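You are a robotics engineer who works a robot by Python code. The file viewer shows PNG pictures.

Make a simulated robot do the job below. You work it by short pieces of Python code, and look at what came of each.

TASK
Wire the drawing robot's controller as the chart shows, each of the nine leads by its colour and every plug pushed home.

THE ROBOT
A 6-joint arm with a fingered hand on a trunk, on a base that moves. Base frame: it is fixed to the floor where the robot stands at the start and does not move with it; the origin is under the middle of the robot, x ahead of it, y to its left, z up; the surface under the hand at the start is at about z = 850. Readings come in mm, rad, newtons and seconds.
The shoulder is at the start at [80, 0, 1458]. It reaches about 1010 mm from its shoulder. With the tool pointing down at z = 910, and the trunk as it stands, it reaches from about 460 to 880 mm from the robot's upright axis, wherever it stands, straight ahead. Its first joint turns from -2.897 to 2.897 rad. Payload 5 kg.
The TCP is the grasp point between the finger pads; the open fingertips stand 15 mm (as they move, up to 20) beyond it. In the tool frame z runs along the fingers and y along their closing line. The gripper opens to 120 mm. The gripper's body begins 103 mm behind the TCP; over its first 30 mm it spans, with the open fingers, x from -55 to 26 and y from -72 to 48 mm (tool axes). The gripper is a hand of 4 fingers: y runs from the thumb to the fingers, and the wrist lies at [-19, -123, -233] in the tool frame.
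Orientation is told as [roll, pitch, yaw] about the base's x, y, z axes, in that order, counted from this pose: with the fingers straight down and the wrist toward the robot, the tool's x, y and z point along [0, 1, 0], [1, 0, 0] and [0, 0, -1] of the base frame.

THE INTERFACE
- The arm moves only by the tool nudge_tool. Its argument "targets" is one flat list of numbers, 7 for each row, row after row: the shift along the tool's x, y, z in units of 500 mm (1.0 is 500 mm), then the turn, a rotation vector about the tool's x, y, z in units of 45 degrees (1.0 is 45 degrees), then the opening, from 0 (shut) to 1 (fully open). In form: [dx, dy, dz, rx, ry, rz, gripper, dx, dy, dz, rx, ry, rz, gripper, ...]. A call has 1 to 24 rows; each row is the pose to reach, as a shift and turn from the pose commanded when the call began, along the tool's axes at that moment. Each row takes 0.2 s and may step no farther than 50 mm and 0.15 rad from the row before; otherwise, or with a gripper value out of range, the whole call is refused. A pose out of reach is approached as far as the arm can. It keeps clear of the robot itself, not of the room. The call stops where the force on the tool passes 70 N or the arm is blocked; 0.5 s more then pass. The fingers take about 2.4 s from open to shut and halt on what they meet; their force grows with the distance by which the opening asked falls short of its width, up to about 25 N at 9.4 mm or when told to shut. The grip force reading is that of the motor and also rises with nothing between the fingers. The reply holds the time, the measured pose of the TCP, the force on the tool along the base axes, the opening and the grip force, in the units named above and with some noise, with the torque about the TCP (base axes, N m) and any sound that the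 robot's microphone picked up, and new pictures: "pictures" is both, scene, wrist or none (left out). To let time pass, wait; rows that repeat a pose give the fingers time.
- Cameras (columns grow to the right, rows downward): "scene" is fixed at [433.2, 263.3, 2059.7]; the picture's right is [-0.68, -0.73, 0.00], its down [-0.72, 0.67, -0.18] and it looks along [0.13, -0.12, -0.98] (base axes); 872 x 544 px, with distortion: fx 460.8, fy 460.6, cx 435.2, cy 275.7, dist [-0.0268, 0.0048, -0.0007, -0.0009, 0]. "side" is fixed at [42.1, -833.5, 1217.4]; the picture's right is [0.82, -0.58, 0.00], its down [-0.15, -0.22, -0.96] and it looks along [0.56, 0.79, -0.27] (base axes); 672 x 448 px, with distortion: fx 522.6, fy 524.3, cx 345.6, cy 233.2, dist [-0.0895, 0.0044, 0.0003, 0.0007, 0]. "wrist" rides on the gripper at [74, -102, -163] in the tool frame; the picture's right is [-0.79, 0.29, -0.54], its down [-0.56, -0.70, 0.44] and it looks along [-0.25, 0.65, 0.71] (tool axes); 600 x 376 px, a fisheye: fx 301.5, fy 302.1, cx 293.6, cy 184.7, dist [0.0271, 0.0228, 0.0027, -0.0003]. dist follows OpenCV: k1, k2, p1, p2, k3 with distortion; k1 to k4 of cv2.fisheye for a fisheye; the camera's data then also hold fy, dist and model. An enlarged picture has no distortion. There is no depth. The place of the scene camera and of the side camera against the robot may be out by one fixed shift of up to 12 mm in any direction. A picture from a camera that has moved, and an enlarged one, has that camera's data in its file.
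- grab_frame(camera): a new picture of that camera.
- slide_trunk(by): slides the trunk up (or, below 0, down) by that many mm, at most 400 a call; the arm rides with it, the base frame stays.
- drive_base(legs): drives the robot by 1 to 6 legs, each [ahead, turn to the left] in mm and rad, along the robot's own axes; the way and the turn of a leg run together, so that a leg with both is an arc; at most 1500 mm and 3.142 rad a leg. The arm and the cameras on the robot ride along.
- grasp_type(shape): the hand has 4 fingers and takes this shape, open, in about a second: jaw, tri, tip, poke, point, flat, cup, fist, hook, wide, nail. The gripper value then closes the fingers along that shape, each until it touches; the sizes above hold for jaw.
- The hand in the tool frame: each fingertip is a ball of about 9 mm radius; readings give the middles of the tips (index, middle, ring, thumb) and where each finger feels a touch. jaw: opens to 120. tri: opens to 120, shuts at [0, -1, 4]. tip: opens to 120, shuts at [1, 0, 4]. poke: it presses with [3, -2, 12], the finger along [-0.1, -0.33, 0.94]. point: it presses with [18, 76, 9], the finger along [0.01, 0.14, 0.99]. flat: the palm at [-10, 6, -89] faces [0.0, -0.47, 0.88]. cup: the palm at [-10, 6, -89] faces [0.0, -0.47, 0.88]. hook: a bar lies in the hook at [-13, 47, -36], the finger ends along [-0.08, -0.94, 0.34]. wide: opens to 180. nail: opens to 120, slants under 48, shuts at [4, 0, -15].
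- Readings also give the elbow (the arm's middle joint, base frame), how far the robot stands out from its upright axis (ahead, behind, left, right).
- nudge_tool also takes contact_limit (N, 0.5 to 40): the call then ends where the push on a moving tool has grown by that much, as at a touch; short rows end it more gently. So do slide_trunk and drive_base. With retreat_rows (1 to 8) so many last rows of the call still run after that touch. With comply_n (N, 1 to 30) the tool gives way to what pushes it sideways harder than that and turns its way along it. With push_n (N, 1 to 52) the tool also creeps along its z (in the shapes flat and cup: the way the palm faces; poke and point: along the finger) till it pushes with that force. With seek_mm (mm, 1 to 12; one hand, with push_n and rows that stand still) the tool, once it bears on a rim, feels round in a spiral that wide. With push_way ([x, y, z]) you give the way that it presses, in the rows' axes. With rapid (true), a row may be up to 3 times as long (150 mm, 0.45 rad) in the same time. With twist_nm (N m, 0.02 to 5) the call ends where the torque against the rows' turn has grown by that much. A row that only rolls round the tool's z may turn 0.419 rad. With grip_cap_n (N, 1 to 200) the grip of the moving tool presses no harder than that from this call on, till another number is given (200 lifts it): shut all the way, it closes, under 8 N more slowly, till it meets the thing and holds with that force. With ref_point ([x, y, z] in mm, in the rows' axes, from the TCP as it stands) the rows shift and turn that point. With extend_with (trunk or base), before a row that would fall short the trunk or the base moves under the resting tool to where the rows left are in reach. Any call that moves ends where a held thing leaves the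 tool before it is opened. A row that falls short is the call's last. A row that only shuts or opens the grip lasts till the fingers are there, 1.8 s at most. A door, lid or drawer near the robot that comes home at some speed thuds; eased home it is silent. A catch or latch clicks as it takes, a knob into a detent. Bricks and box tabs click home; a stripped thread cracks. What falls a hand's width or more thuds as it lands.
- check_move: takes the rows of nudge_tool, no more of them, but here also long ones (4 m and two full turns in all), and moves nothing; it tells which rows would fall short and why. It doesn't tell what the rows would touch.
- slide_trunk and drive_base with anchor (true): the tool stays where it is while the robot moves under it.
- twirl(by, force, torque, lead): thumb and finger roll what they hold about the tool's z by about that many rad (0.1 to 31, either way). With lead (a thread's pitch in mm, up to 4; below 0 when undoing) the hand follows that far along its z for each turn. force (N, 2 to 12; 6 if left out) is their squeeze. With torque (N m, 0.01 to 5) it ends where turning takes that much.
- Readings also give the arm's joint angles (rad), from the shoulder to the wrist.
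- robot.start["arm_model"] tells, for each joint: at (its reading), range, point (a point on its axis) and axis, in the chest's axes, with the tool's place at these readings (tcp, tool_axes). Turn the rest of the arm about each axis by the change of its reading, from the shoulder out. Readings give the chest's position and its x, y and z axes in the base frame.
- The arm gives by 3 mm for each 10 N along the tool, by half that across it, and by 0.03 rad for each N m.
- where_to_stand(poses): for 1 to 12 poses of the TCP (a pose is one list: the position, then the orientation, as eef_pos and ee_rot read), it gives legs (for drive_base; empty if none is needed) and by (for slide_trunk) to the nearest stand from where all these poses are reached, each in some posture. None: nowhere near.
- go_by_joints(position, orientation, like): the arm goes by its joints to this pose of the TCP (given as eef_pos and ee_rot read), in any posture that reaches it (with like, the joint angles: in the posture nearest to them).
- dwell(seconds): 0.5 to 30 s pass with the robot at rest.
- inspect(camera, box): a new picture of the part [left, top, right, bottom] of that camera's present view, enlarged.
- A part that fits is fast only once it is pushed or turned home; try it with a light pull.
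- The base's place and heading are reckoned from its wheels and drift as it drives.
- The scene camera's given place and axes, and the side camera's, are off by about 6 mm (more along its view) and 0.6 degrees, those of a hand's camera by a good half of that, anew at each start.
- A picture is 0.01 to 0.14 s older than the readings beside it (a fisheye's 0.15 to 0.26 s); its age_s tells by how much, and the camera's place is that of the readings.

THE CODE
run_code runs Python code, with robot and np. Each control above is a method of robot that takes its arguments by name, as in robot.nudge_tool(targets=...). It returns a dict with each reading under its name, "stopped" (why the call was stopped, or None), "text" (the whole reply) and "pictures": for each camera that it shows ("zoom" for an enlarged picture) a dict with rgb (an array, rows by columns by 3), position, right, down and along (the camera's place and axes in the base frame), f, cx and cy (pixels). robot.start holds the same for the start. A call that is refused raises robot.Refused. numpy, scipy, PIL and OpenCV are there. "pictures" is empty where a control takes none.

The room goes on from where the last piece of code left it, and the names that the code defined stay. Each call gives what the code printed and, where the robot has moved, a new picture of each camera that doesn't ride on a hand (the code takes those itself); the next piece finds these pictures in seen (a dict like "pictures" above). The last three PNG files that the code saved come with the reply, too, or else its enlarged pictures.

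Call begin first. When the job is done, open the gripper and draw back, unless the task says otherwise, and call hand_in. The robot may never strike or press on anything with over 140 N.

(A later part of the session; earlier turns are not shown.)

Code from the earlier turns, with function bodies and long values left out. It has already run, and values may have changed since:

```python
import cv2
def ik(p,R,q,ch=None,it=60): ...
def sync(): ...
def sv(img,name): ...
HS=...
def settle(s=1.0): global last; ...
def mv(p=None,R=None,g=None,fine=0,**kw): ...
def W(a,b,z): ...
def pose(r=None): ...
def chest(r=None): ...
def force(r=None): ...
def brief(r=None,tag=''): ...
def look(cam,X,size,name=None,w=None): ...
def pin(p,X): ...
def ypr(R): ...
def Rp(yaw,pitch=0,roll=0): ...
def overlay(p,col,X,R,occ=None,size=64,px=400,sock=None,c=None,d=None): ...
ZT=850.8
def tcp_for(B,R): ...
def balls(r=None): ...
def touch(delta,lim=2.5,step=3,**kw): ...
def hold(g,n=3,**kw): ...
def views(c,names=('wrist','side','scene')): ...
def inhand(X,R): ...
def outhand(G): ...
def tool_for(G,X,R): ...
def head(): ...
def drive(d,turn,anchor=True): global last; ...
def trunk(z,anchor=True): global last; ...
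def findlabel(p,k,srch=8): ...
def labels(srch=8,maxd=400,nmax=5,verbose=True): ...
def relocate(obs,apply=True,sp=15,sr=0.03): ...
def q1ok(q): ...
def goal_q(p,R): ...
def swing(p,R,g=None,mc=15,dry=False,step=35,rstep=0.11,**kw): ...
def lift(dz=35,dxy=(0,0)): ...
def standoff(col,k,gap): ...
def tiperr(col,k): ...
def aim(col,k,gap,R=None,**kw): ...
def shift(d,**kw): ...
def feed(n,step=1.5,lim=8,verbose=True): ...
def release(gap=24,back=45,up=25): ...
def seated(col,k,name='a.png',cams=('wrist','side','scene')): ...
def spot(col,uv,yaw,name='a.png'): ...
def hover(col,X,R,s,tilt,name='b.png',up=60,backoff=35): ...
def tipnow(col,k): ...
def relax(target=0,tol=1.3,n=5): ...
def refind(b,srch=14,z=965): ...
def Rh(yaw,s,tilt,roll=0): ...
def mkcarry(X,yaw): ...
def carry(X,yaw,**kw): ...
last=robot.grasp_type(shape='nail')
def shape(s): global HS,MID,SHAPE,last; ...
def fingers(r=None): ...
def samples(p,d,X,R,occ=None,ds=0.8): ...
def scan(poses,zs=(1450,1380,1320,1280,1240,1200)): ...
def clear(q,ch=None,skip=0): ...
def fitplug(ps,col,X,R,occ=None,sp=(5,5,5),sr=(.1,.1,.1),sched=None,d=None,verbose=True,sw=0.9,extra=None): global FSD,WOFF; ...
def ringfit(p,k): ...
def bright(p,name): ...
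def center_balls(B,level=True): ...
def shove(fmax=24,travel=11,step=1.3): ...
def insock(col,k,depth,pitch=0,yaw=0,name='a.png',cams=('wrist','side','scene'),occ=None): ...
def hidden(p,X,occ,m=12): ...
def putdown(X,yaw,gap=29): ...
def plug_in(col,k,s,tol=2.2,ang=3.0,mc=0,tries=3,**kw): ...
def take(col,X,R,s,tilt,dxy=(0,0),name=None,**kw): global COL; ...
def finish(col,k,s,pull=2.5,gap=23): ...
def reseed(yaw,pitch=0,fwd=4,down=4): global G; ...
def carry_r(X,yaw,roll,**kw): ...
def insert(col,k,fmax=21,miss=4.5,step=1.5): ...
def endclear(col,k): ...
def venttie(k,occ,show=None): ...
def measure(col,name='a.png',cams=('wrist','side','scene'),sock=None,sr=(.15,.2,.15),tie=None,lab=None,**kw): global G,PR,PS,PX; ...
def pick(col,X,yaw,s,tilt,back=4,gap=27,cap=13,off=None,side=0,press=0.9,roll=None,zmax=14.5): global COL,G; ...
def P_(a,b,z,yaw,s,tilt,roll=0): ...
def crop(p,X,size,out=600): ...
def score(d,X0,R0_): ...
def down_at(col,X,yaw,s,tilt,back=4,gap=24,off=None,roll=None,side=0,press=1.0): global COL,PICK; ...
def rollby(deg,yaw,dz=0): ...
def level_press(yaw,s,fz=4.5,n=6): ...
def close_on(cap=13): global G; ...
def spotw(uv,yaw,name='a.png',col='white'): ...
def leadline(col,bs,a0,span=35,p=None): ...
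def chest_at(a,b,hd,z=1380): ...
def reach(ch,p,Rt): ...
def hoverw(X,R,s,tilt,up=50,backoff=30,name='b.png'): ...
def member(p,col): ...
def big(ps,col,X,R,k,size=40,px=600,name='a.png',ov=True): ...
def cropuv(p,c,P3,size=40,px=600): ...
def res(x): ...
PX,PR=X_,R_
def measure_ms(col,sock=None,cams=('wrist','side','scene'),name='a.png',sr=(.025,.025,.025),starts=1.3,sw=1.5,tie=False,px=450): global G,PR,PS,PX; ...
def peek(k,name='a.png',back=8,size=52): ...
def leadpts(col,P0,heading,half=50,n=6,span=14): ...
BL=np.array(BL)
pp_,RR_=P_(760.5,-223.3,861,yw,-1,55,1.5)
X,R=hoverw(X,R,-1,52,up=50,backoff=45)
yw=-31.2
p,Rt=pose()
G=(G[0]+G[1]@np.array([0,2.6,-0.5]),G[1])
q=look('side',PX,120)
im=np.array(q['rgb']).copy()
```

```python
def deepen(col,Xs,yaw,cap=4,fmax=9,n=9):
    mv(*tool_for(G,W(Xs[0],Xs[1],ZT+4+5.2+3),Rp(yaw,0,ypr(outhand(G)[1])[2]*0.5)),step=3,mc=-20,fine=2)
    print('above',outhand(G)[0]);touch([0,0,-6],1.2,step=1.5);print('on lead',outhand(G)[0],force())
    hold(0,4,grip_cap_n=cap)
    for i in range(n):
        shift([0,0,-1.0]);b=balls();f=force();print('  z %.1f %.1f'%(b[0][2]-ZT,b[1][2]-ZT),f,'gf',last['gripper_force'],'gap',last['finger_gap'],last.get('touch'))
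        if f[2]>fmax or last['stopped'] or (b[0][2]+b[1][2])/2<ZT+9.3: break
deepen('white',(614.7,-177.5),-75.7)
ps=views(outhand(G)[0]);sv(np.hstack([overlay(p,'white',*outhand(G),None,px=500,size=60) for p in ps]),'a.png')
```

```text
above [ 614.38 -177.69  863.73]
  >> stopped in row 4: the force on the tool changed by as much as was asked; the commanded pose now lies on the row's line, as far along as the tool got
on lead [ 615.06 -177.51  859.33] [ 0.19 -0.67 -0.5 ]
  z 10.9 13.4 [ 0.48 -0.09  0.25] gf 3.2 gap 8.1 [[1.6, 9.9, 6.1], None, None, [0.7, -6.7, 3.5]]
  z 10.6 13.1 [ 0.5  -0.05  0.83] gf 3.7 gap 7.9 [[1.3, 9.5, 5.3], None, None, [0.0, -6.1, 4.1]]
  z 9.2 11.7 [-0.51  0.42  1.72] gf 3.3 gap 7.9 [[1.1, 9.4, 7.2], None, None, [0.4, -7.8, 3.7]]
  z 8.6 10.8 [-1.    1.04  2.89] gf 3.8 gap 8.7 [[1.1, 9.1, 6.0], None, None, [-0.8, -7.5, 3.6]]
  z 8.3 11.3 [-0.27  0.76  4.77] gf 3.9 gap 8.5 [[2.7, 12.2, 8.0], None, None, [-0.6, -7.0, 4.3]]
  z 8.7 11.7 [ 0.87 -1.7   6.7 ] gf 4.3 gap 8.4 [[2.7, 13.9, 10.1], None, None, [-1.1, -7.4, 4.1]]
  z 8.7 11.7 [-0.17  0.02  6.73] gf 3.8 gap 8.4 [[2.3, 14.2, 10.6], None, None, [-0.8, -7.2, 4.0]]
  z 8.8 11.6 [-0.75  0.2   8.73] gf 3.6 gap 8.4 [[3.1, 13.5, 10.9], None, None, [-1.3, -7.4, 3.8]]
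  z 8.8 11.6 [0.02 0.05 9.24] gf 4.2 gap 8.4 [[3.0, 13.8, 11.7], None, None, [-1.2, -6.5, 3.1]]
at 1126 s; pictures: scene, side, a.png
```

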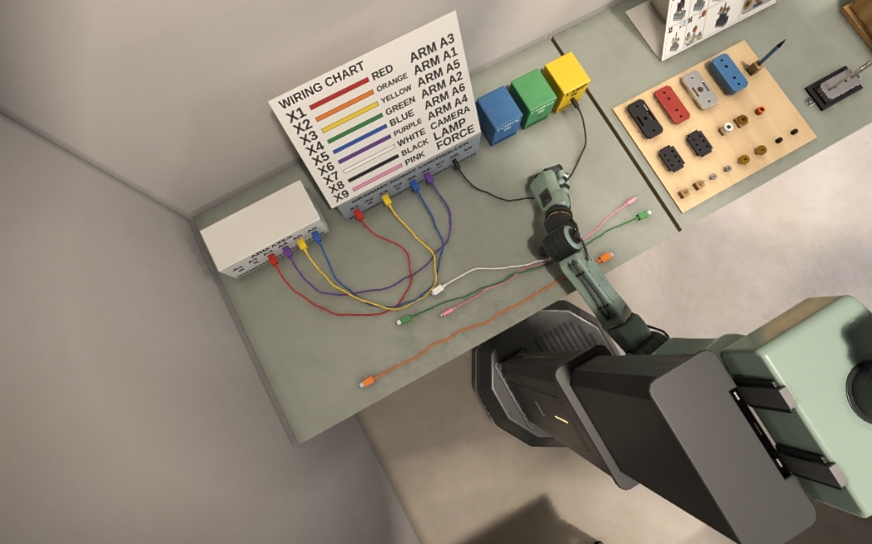

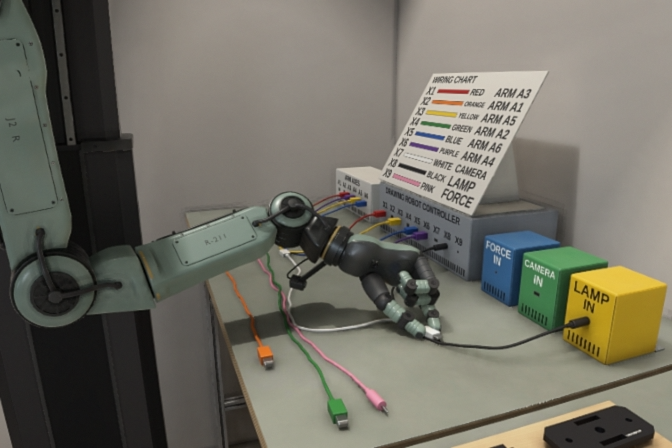

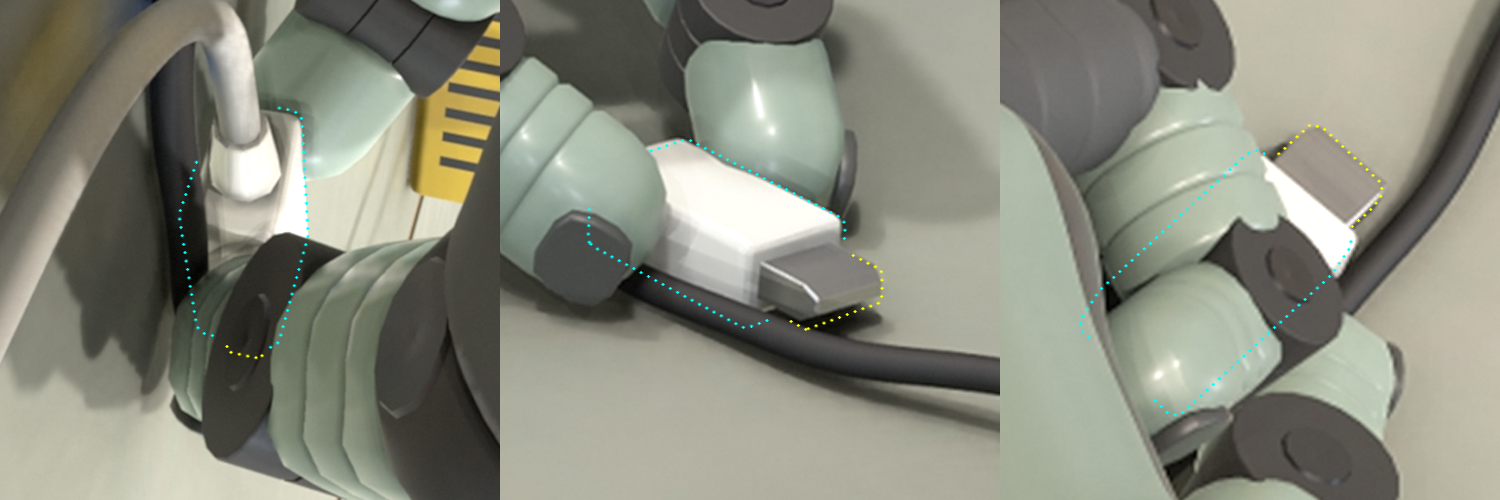

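```python
hold(0,4,grip_cap_n=12);p,Rt=pose();mv(p+[0,0,13],Rt,step=3,mc=-20);settle(.8);brief();print(last.get('touch'))
X1,R1=outhand(G);G=inhand(X1+[0,0,1.2],R1@Rp(0,0,-7))
measure('white',sched=((3,'m'),(2,'m'),(1,'m'),(.6,'g'),(.5,'g')),sr=(.12,.05,.05),name='a.png');print([PR.T@(b-PX) for b in balls()])
```

```text
t=1129 p [ 612.38 -168.04  869.4 ] F [ 0.1  -0.06 -0.06] gap 9.2 gf 5.6 q [-1.74 -0.04  1.87 -0.81 -1.02 -0.24] 
[[1.8, 10.0, 5.1], None, None, [0.4, -6.6, 3.9]]
fit white [ 614.78 -176.36  863.69] ypr [-73.96   0.1   -4.8 ] n [35, 74, 41] mad 0.06 sd [0.19 0.13 0.13] [0.6 0.4 0.8] woff [-0.01  0.11 -0.5 ] 
  moved in hand [-1.06 -1.41  0.66] [ 3.09 -0.2   1.77]  pinch at [-5.31  0.08  2.83]
[array([-4.95, 16.12,  3.52]), array([ -5.68, -15.96,   2.13])]
at 1129 s; pictures: scene, side, a.png
```

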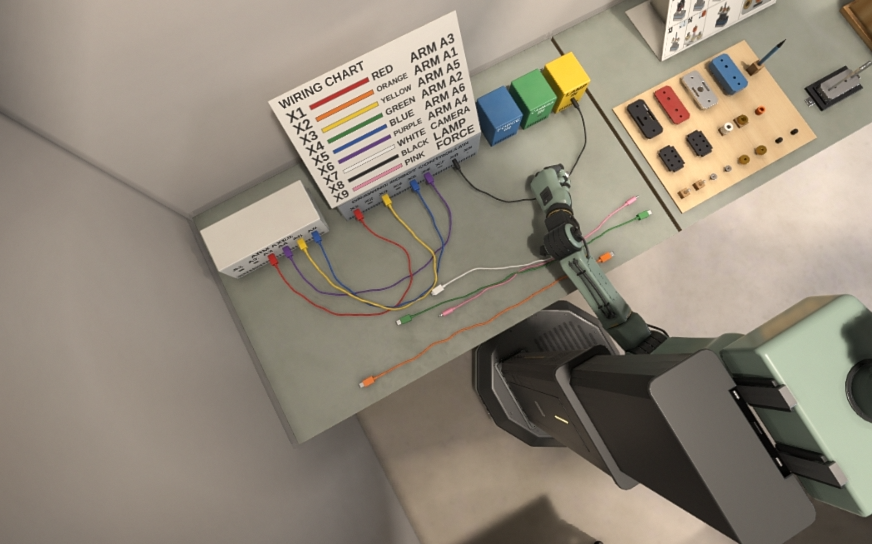

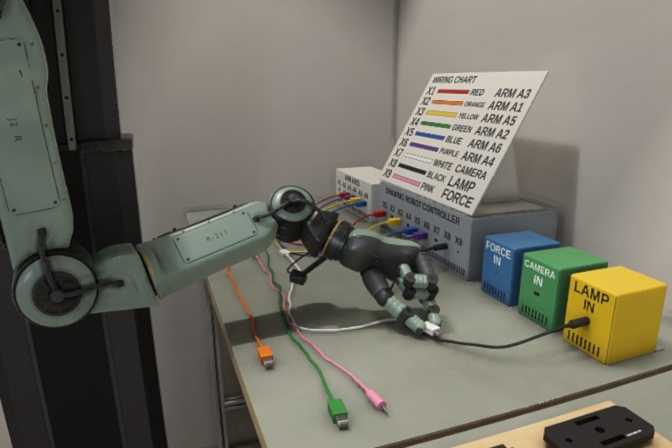

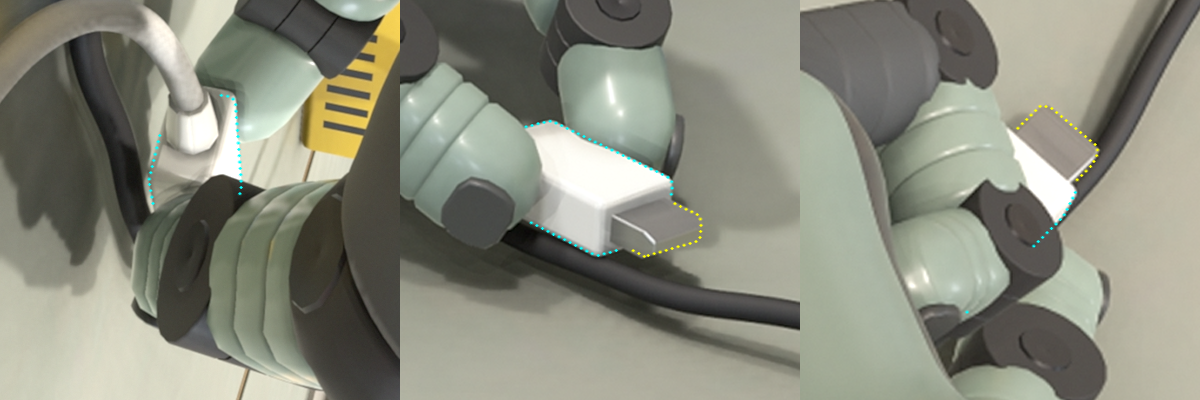

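```python
def gridpic(cam,C,size,zs,bs,name,As=(791.3,)):
    q=look(cam,C,size);im=np.array(q['rgb']).copy()
    for z in zs:
        for b in bs:
            for a in As:
                u=pin(q,W(a,b,z));cv2.circle(im,(int(round(u[0])),int(round(u[1]))),2,(255,0,255),-1)
    return im,q
i1,q1=gridpic('side',W(795,-146,950),70,(946,951,956),(-159,-154,-149,-144,-139,-134),None)
i2,q2=gridpic('scene',W(795,-146,950),70,(951,),(-159,-154,-149,-144,-139,-134),None,As=(791.3,801.3,811.3))
sv(i1,'a.png');sv(i2,'b.png')
```

```text
at 1129 s; pictures: a.png, b.png
```

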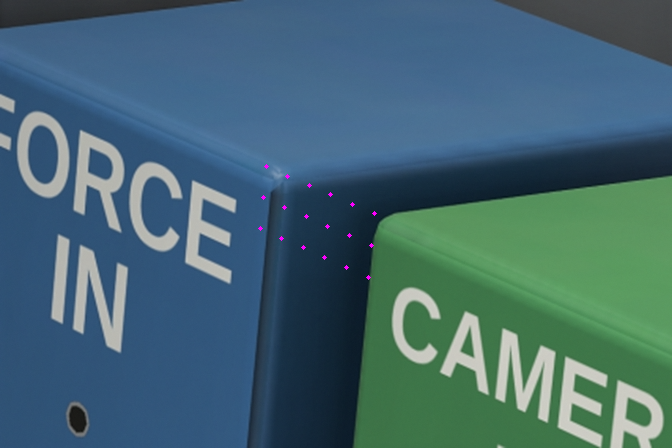

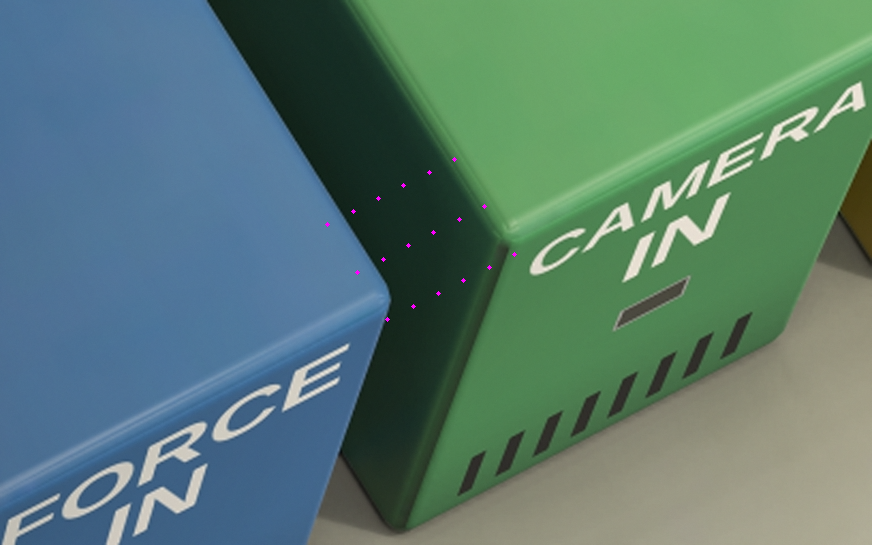

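```python
ZB=955.8
def pinch_local(): X1,R1=outhand(G);return R1.T@(sum(balls())/2-X1)
def over_corner(Cn,yaw,h,inside=5.5):
    pl=pinch_local();return W(Cn[0],Cn[1],ZB+5.2+h)+Rp(yaw)[:,0]*(inside-pl[0])
carry(W(650,-170,900),-60,mc=-20,step=10);assert last['finger_gap']>5
carry(W(740,-125,975),-45,step=12);assert last['finger_gap']>5
carry(over_corner((791.3,-158.9),-45,7),-45,mc=-3,step=8);settle(.7)
measure_ms('white',sr=(.04,.04,.04))
```

```text
t=1131 p [ 645.82 -164.03  906.9 ] F [ 0.44 -0.09  0.4 ] gap 8.1 gf 5.8 q [-1.61 -0.07  1.96 -0.46 -0.8  -0.59] 
 t=1133 p [ 735.42 -120.63  980.6 ] F [ 0.05 -0.19  0.  ] gap 9.0 gf 5.3 q [-1.57  0.16  1.93 -0.07 -0.92 -1.  ] 
 t=1136 p [ 789.49 -158.86  973.9 ] F [-0.67 -0.6  -0.2 ] gap 9.0 gf 6.2 q [-1.49  0.28  1.73  0.03 -0.85 -1.09] 
fit white [ 795.13 -164.74  968.22] [-44.31   1.47  -0.11] score 87 woff [ 1.7   0.06 -0.95] moved [-0.42 -0.34  0.15] [-0.19 -1.61  0.79] pinch [-4.35  0.87  3.43]
at 1136 s; pictures: scene, side, a.png
```

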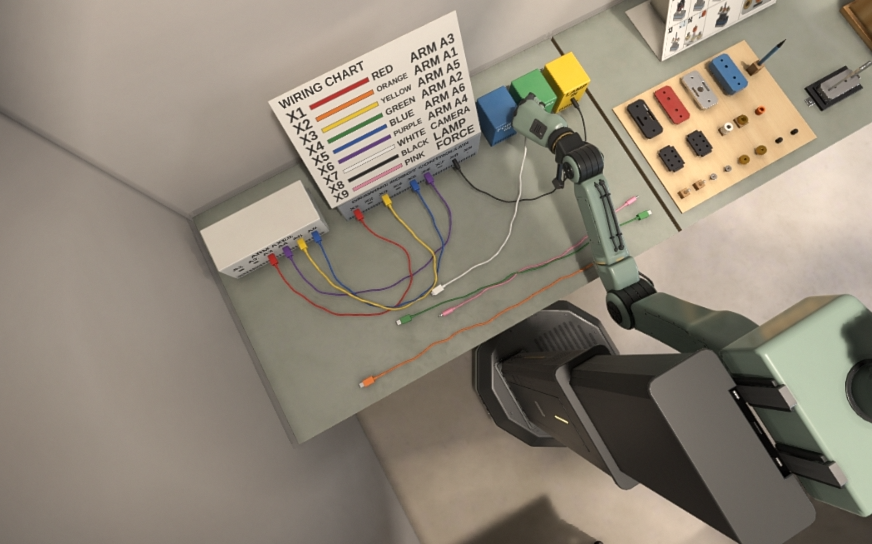

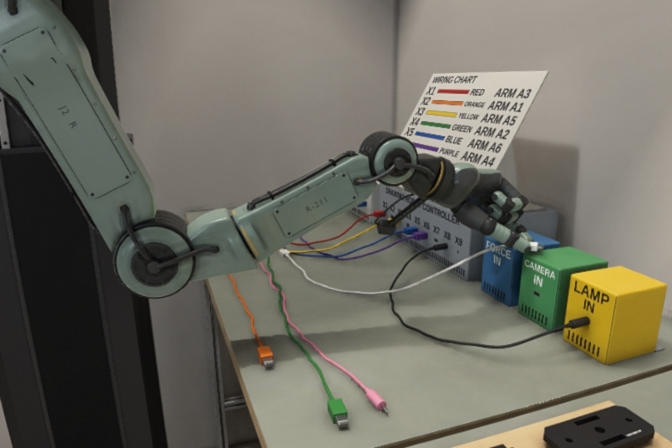

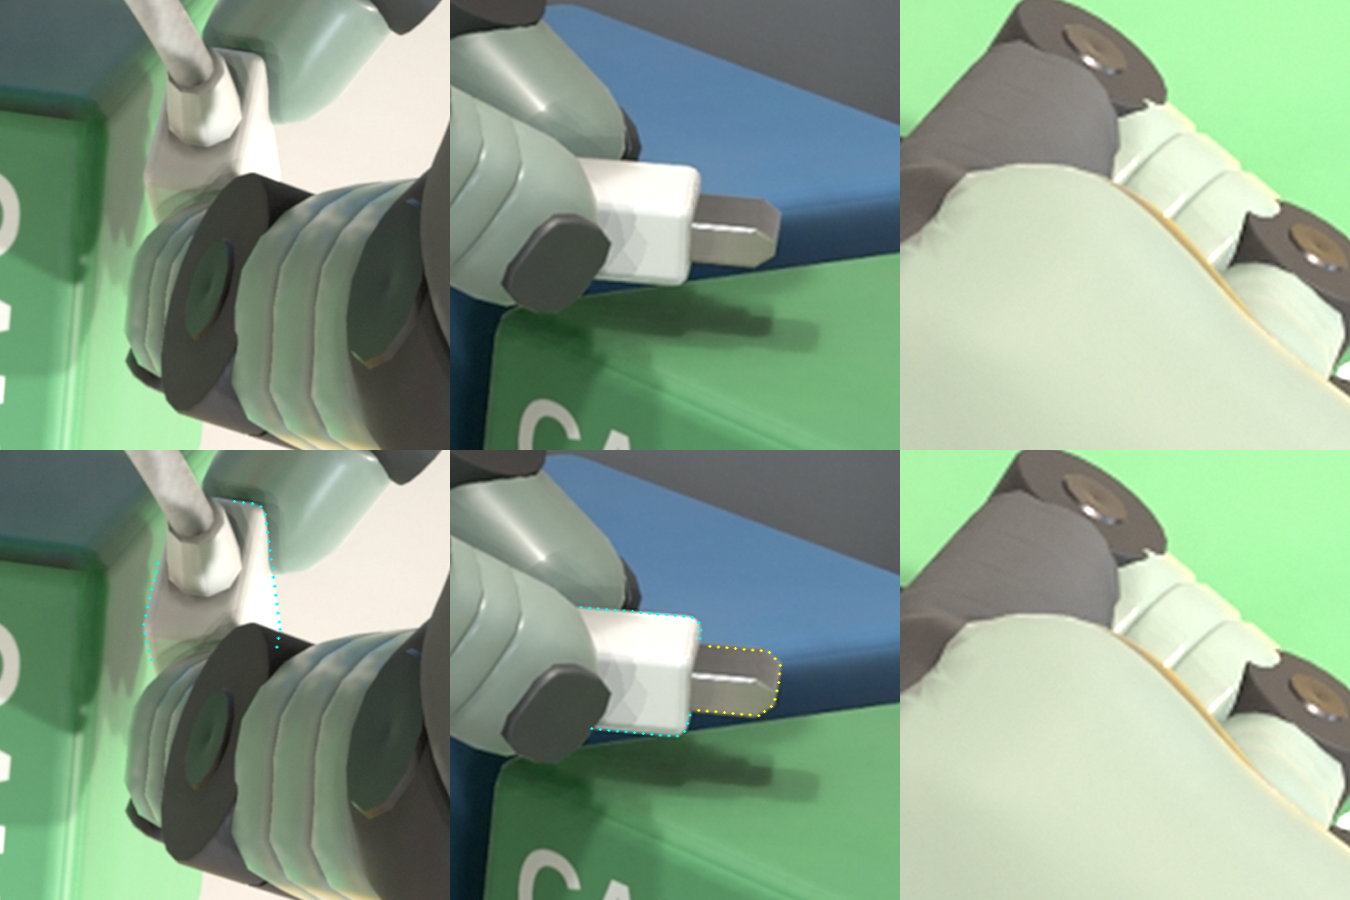

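```python
def deepen2(Cn,yaw,inside=5.5,cap=3.5,fmax=9,n=10,goal=0.5,pl=-5.0):
    Xc=W(Cn[0],Cn[1],ZB+5.2+3)+Rp(yaw)[:,0]*(inside-pl)
    mv(*tool_for(G,Xc,Rp(yaw)),step=3,mc=-20,fine=2)
    print('above',outhand(G)[0]);touch([0,0,-6],1.5,step=1.5);print('on box',outhand(G)[0],force())
    hold(0,4,grip_cap_n=cap)
    for i in range(n):
        shift([0,0,-0.9]);b=balls();f=force();hz=(b[0][2]+b[1][2])/2-ZB-5.2
        print('  z %.1f %.1f'%(b[0][2]-ZB-5.2,b[1][2]-ZB-5.2),f,'gf',last['gripper_force'],'gap',last['finger_gap'],last.get('touch'))
        if f[2]>fmax or last['stopped'] or (hz<goal and f[2]>2): break
deepen2((791.3,-158.9),-45)
ps=views(outhand(G)[0],('wrist','side'));sv(np.hstack([overlay(p,'white',*outhand(G),None,px=500,size=60) for p in ps]),'a.png')
```

```text
above [ 797.31 -168.56  964.12]
  >> stopped in row 4: the force on the tool changed by as much as was asked; the commanded pose now lies on the row's line, as far along as the tool got
on box [ 797.8  -168.12  961.62] [-0.28 -0.49  0.5 ]
  z 2.5 4.2 [ 0.12 -0.36  2.48] gf 2.7 gap 6.4 [[0.5, 10.3, 5.7], None, None, [-0.6, -6.9, 3.4]]
  z 1.9 3.6 [-0.3  -0.37  4.26] gf 3.4 gap 7.8 [[1.9, 10.1, 6.3], None, None, [-1.0, -7.3, 3.5]]
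  z 2.0 2.9 [-0.81 -0.43  5.72] gf 3.8 gap 7.9 [[0.7, 9.4, 5.4], None, None, [-0.7, -7.3, 3.7]]
  z 2.0 2.9 [-0.11 -0.6   5.81] gf 4.1 gap 7.9 [[0.9, 10.2, 6.5], None, None, [-1.2, -7.0, 4.4]]
  z 1.1 3.1 [-1.13 -0.49  6.81] gf 3.9 gap 8.8 [[1.6, 10.5, 6.1], None, None, [-1.8, -7.1, 3.6]]
  z 1.0 3.0 [-2.    0.04  6.87] gf 3.3 gap 9.1 [[1.6, 10.5, 5.9], None, None, [-2.0, -7.1, 4.7]]
  z 0.1 2.1 [-1.21 -0.46  7.57] gf 3.3 gap 9.1 [[0.7, 11.5, 6.7], None, None, [-1.8, -7.1, 3.8]]
  z 0.2 2.0 [-1.45  0.79  8.02] gf 3.6 gap 9.2 [[1.6, 12.4, 7.4], None, None, [-2.1, -6.9, 3.7]]
  z 0.2 -1.1 [-1.01  0.35  9.77] gf 3.7 gap 9.0 [[0.8, 13.5, 9.3], None, None, [-1.3, -7.3, 3.8]]
at 1148 s; pictures: scene, side, a.png
```

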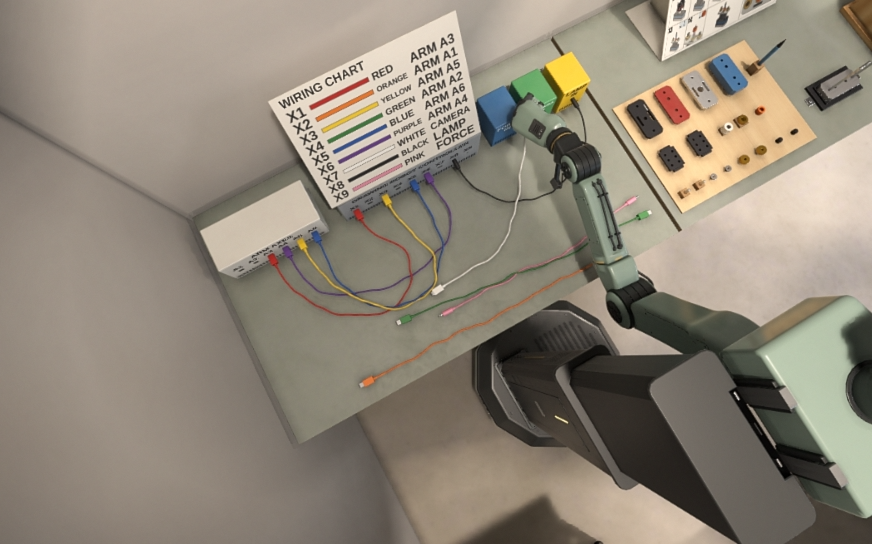

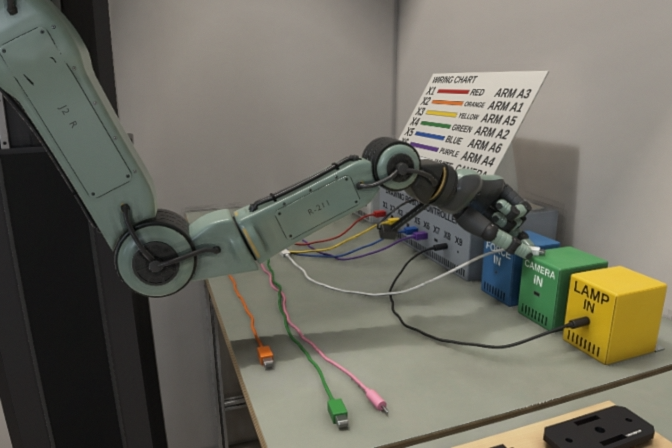

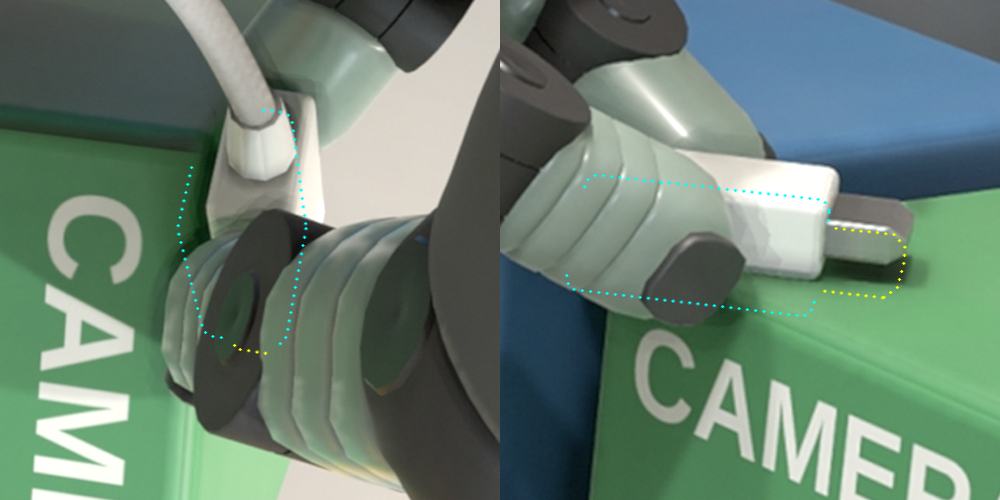

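```python
shift([0,0,1.5]);hold(0,4,grip_cap_n=25);X1,R1=outhand(G);G=inhand(np.r_[X1[:2],ZB+5.2],R1)
p,Rt=pose();mv(p+[0,0,14],Rt,step=4,mc=-20);assert last['finger_gap']>5
carry(W(735,-135,972),-45,mc=-3,step=10);carry(W(690,-190,925),-25,step=10);settle(.7)
measure_ms('white',sr=(.06,.04,.04));print([PR.T@(b-PX) for b in balls()],last.get('touch'))
```

```text
t=1153 p [ 729.93 -128.98  972.2 ] F [-0.3  -0.81 -0.5 ] gap 8.2 gf 10.9 q [-1.56  0.15  1.93 -0.05 -0.92 -0.99] 
 t=1155 p [ 681.49 -187.41  927.  ] F [-1.31 -0.15  0.3 ] gap 8.2 gf 11.4 q [-1.2   0.07  1.89  0.72 -1.04 -1.77] 
fit white [ 688.92 -190.87  924.61] [-26.35   0.96   1.86] score 72 woff [-1.81  0.64 -0.36] moved [-0.12 -0.1  -0.51] [ 1.68 -1.03 -1.35] pinch [-4.2   0.59 -0.92]
[array([-2.91, 15.32, -0.97]), array([ -5.5 , -14.13,  -0.86])] [[1.1, 10.8, 5.0], None, None, [0.9, -7.5, 4.4]]
at 1156 s; pictures: scene, side, a.png
```

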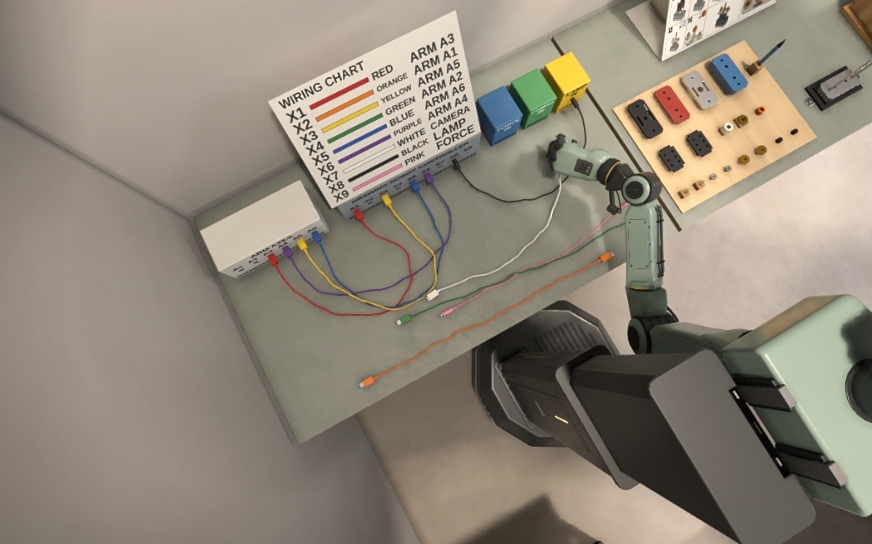

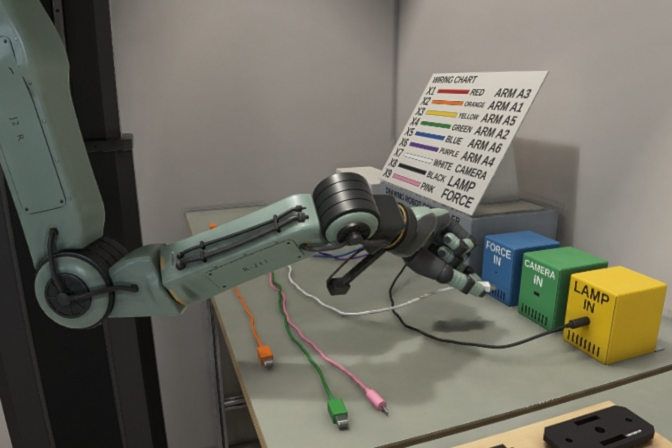

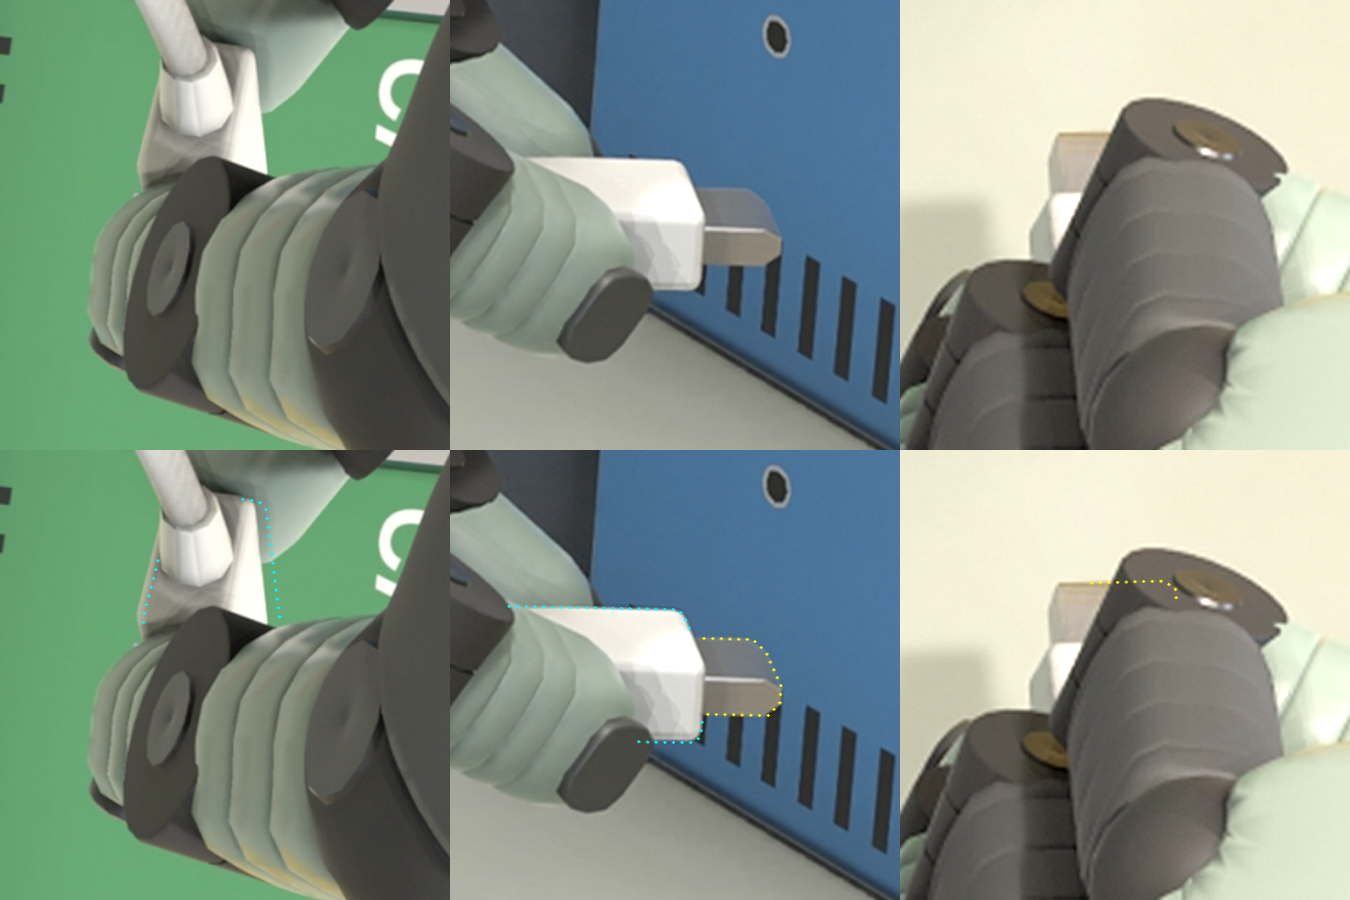

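```python
carry(W(715,-199,903),0,step=10);settle(.7)
measure_ms('white',sr=(.05,.04,.04));G1=G
measure('white',sched=((2.5,'m'),(1.5,'m'),(1,'m'),(.6,'g'),(.5,'g')),sr=(.05,.05,.05),name='b.png')
```

```text
t=1158 p [ 708.16 -199.16  906.3 ] F [ 0.12 -0.07 -0.7 ] gap 8.1 gf 11.6 q [-1.06  0.31  1.52  1.04 -1.42 -2.24] 
fit white [ 716.41 -196.86  903.21] [-0.11 -0.38 -3.81] score 93 woff [-0.33  0.04  0.32] moved [ 0.53  1.91 -0.63] [-3.43  0.26 -0.11] pinch [-4.16 -1.47  0.16]
fit white [ 716.4  -196.9   903.32] ypr [ 0.08 -0.4  -3.86] n [37, 24, 49] mad 0.05 sd [0.12 0.26 0.22] [0.7 0.5 0.9] woff [-0.06  0.32  0.17] 
  moved in hand [-0.01 -0.05  0.1 ] [-0.05  0.01  0.19]  pinch at [-4.15 -1.4   0.05]
at 1158 s; pictures: scene, side, a.png, b.png
```

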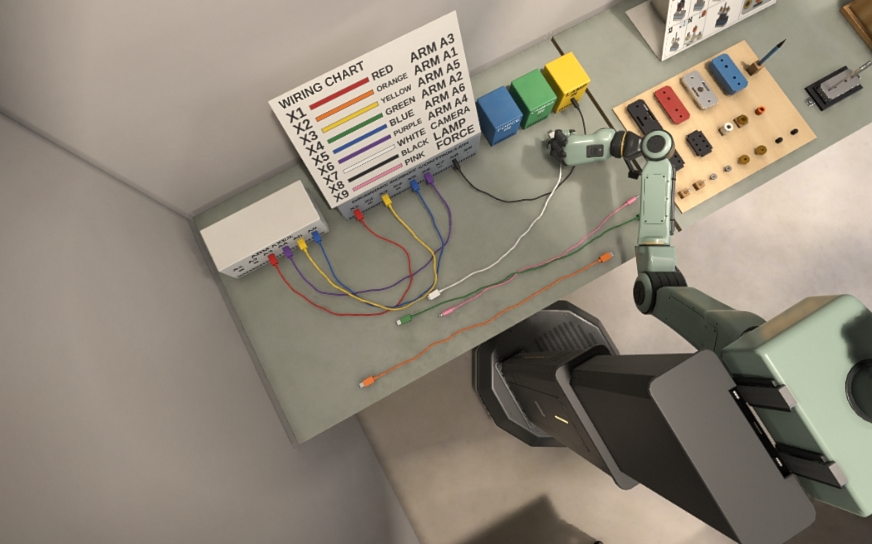

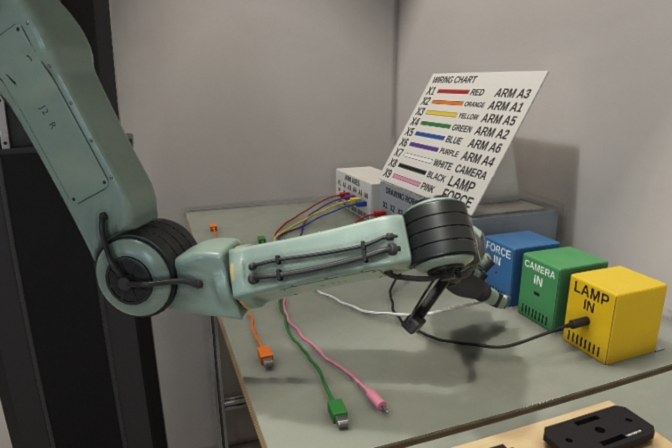

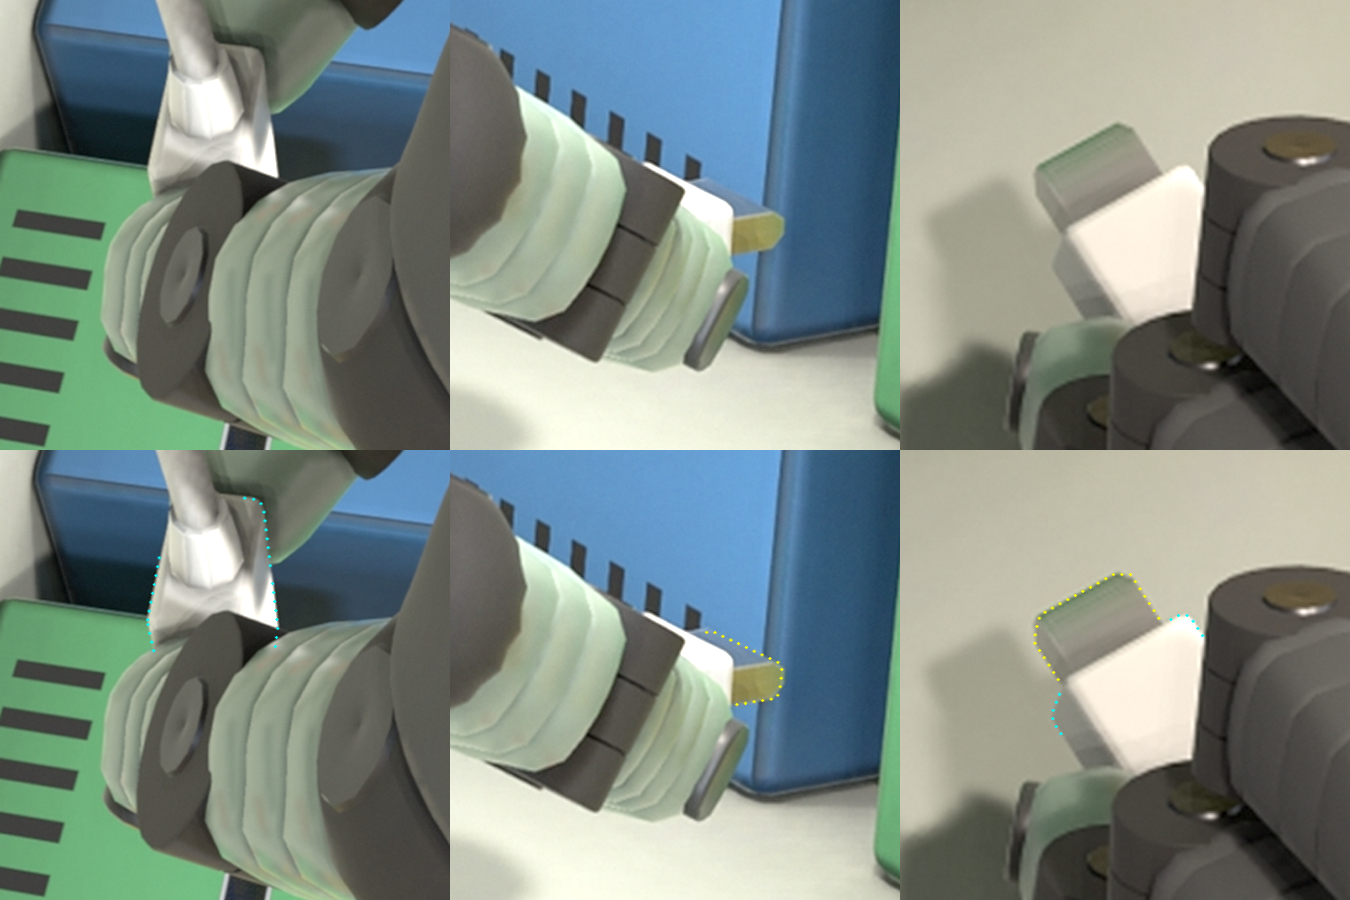

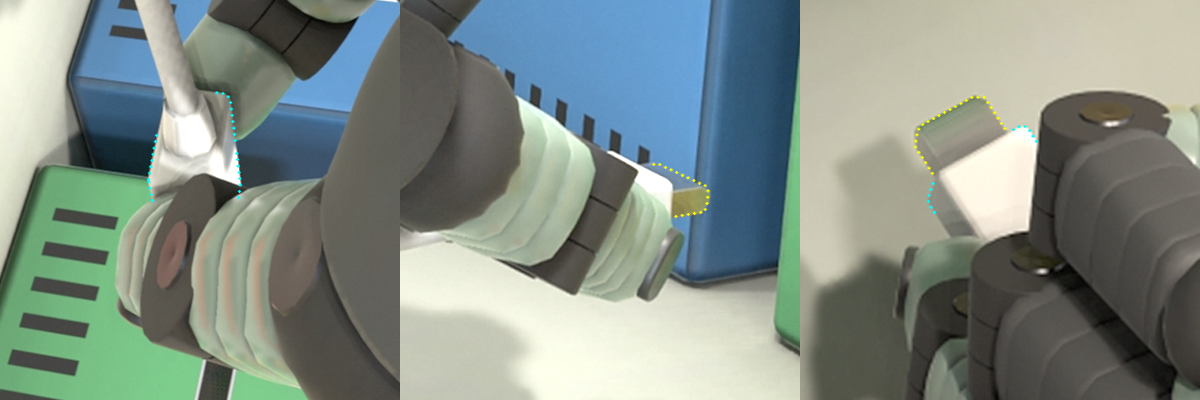

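```python
X1,R1=outhand(G);G=inhand(X1,R1@Rp(0,0,0.7))
aim('white','CAMERA',3.5,mc=-3);settle(.7);measure_ms('white','CAMERA',sr=(.015,.02,.02));endclear('white','CAMERA')
```

```text
fit white [ 764.47 -197.3   900.88] [ 0.    0.03 -0.24] score 80 woff [ 0.5   0.08 -1.39] moved [-0.22 -0.47  0.58] [-0.5   0.05 -0.05] pinch [-3.93 -0.93 -0.52]
  TIP-SOCKET [-3.83  1.61 -0.01] ypr [ 0.    0.03 -0.24]
at full depth [-1.1   0.47  1.25  1.1  -1.33 -2.31] 0.0 (2.6, 'small', 1) (56.0, 'table', 15)
at 1160 s; pictures: scene, side, a.png
```

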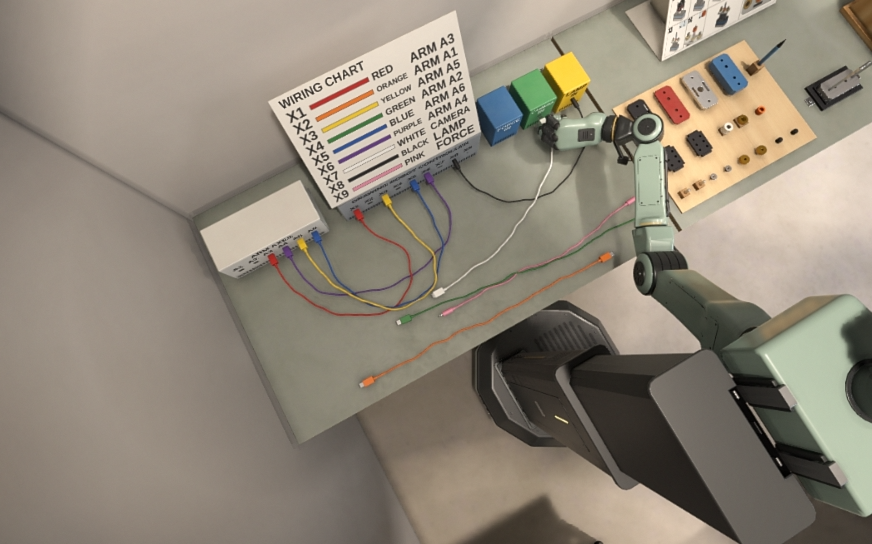

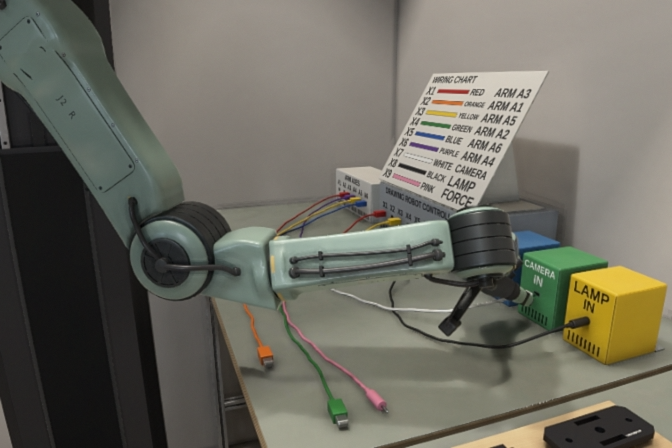

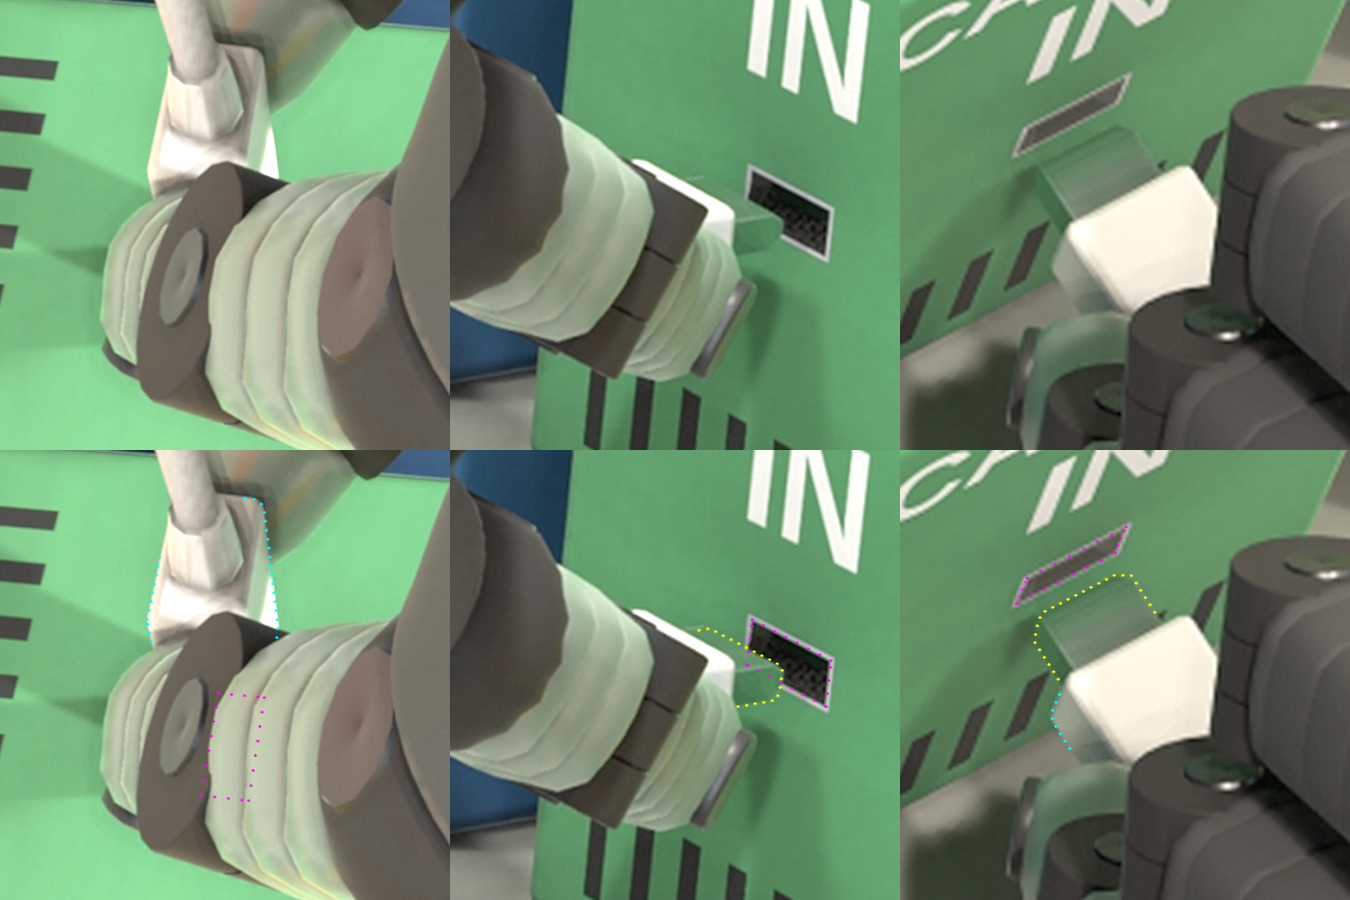

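```python
def enter(col,k,need=3.0,flim=3.2,n=24,zb=0.2):
    sync();log=[];fails=0
    for i in range(n):
        e=tipnow(col,k);f=force()
        if e[0]>need and -f[0]<flim+1.5: print(' '.join(log));print('entered',e,f);return True
        lat=np.r_[0,-0.6*e[1],-0.6*(e[2]-zb)]
        if -f[0]>flim:
            fails+=1;log.append('BACK')
            if fails>3: break
            shift([-(e[0]+1.2)+f[0]*0.35,0,0]);sync()
        else:
            off=np.abs([e[1],e[2]-zb]).max()
            if e[0]>1.5: lat[1:]=np.clip(lat[1:],-.3,.3)
            shift(lat+[min(1.3,max(-1.2-e[0],0)) if (off>0.8 and e[0]<0) else 1.3,0,0])
        e=tipnow(col,k);f=force();log.append('%.1f(%.1f,%.1f)F%.1f,%.0f,%.0f'%(*e,*f))
    print(' '.join(log));print('not entered');return False
ok=enter('white','CAMERA');peek('CAMERA')
```

```text
-2.3(1.1,0.6)F-0.2,-0,-0 -1.1(-0.1,-0.2)F-0.2,-0,-0 -1.2(-0.1,-0.2)F-0.4,0,-0 0.9(0.5,-0.1)F-1.6,0,0 2.9(-1.0,0.1)F-2.4,0,-0 3.1(-1.4,0.1)F-3.7,0,-0
entered [ 3.12 -1.39  0.09] [-3.65  0.16 -0.36]
at 1165 s; pictures: scene, side, a.png
```

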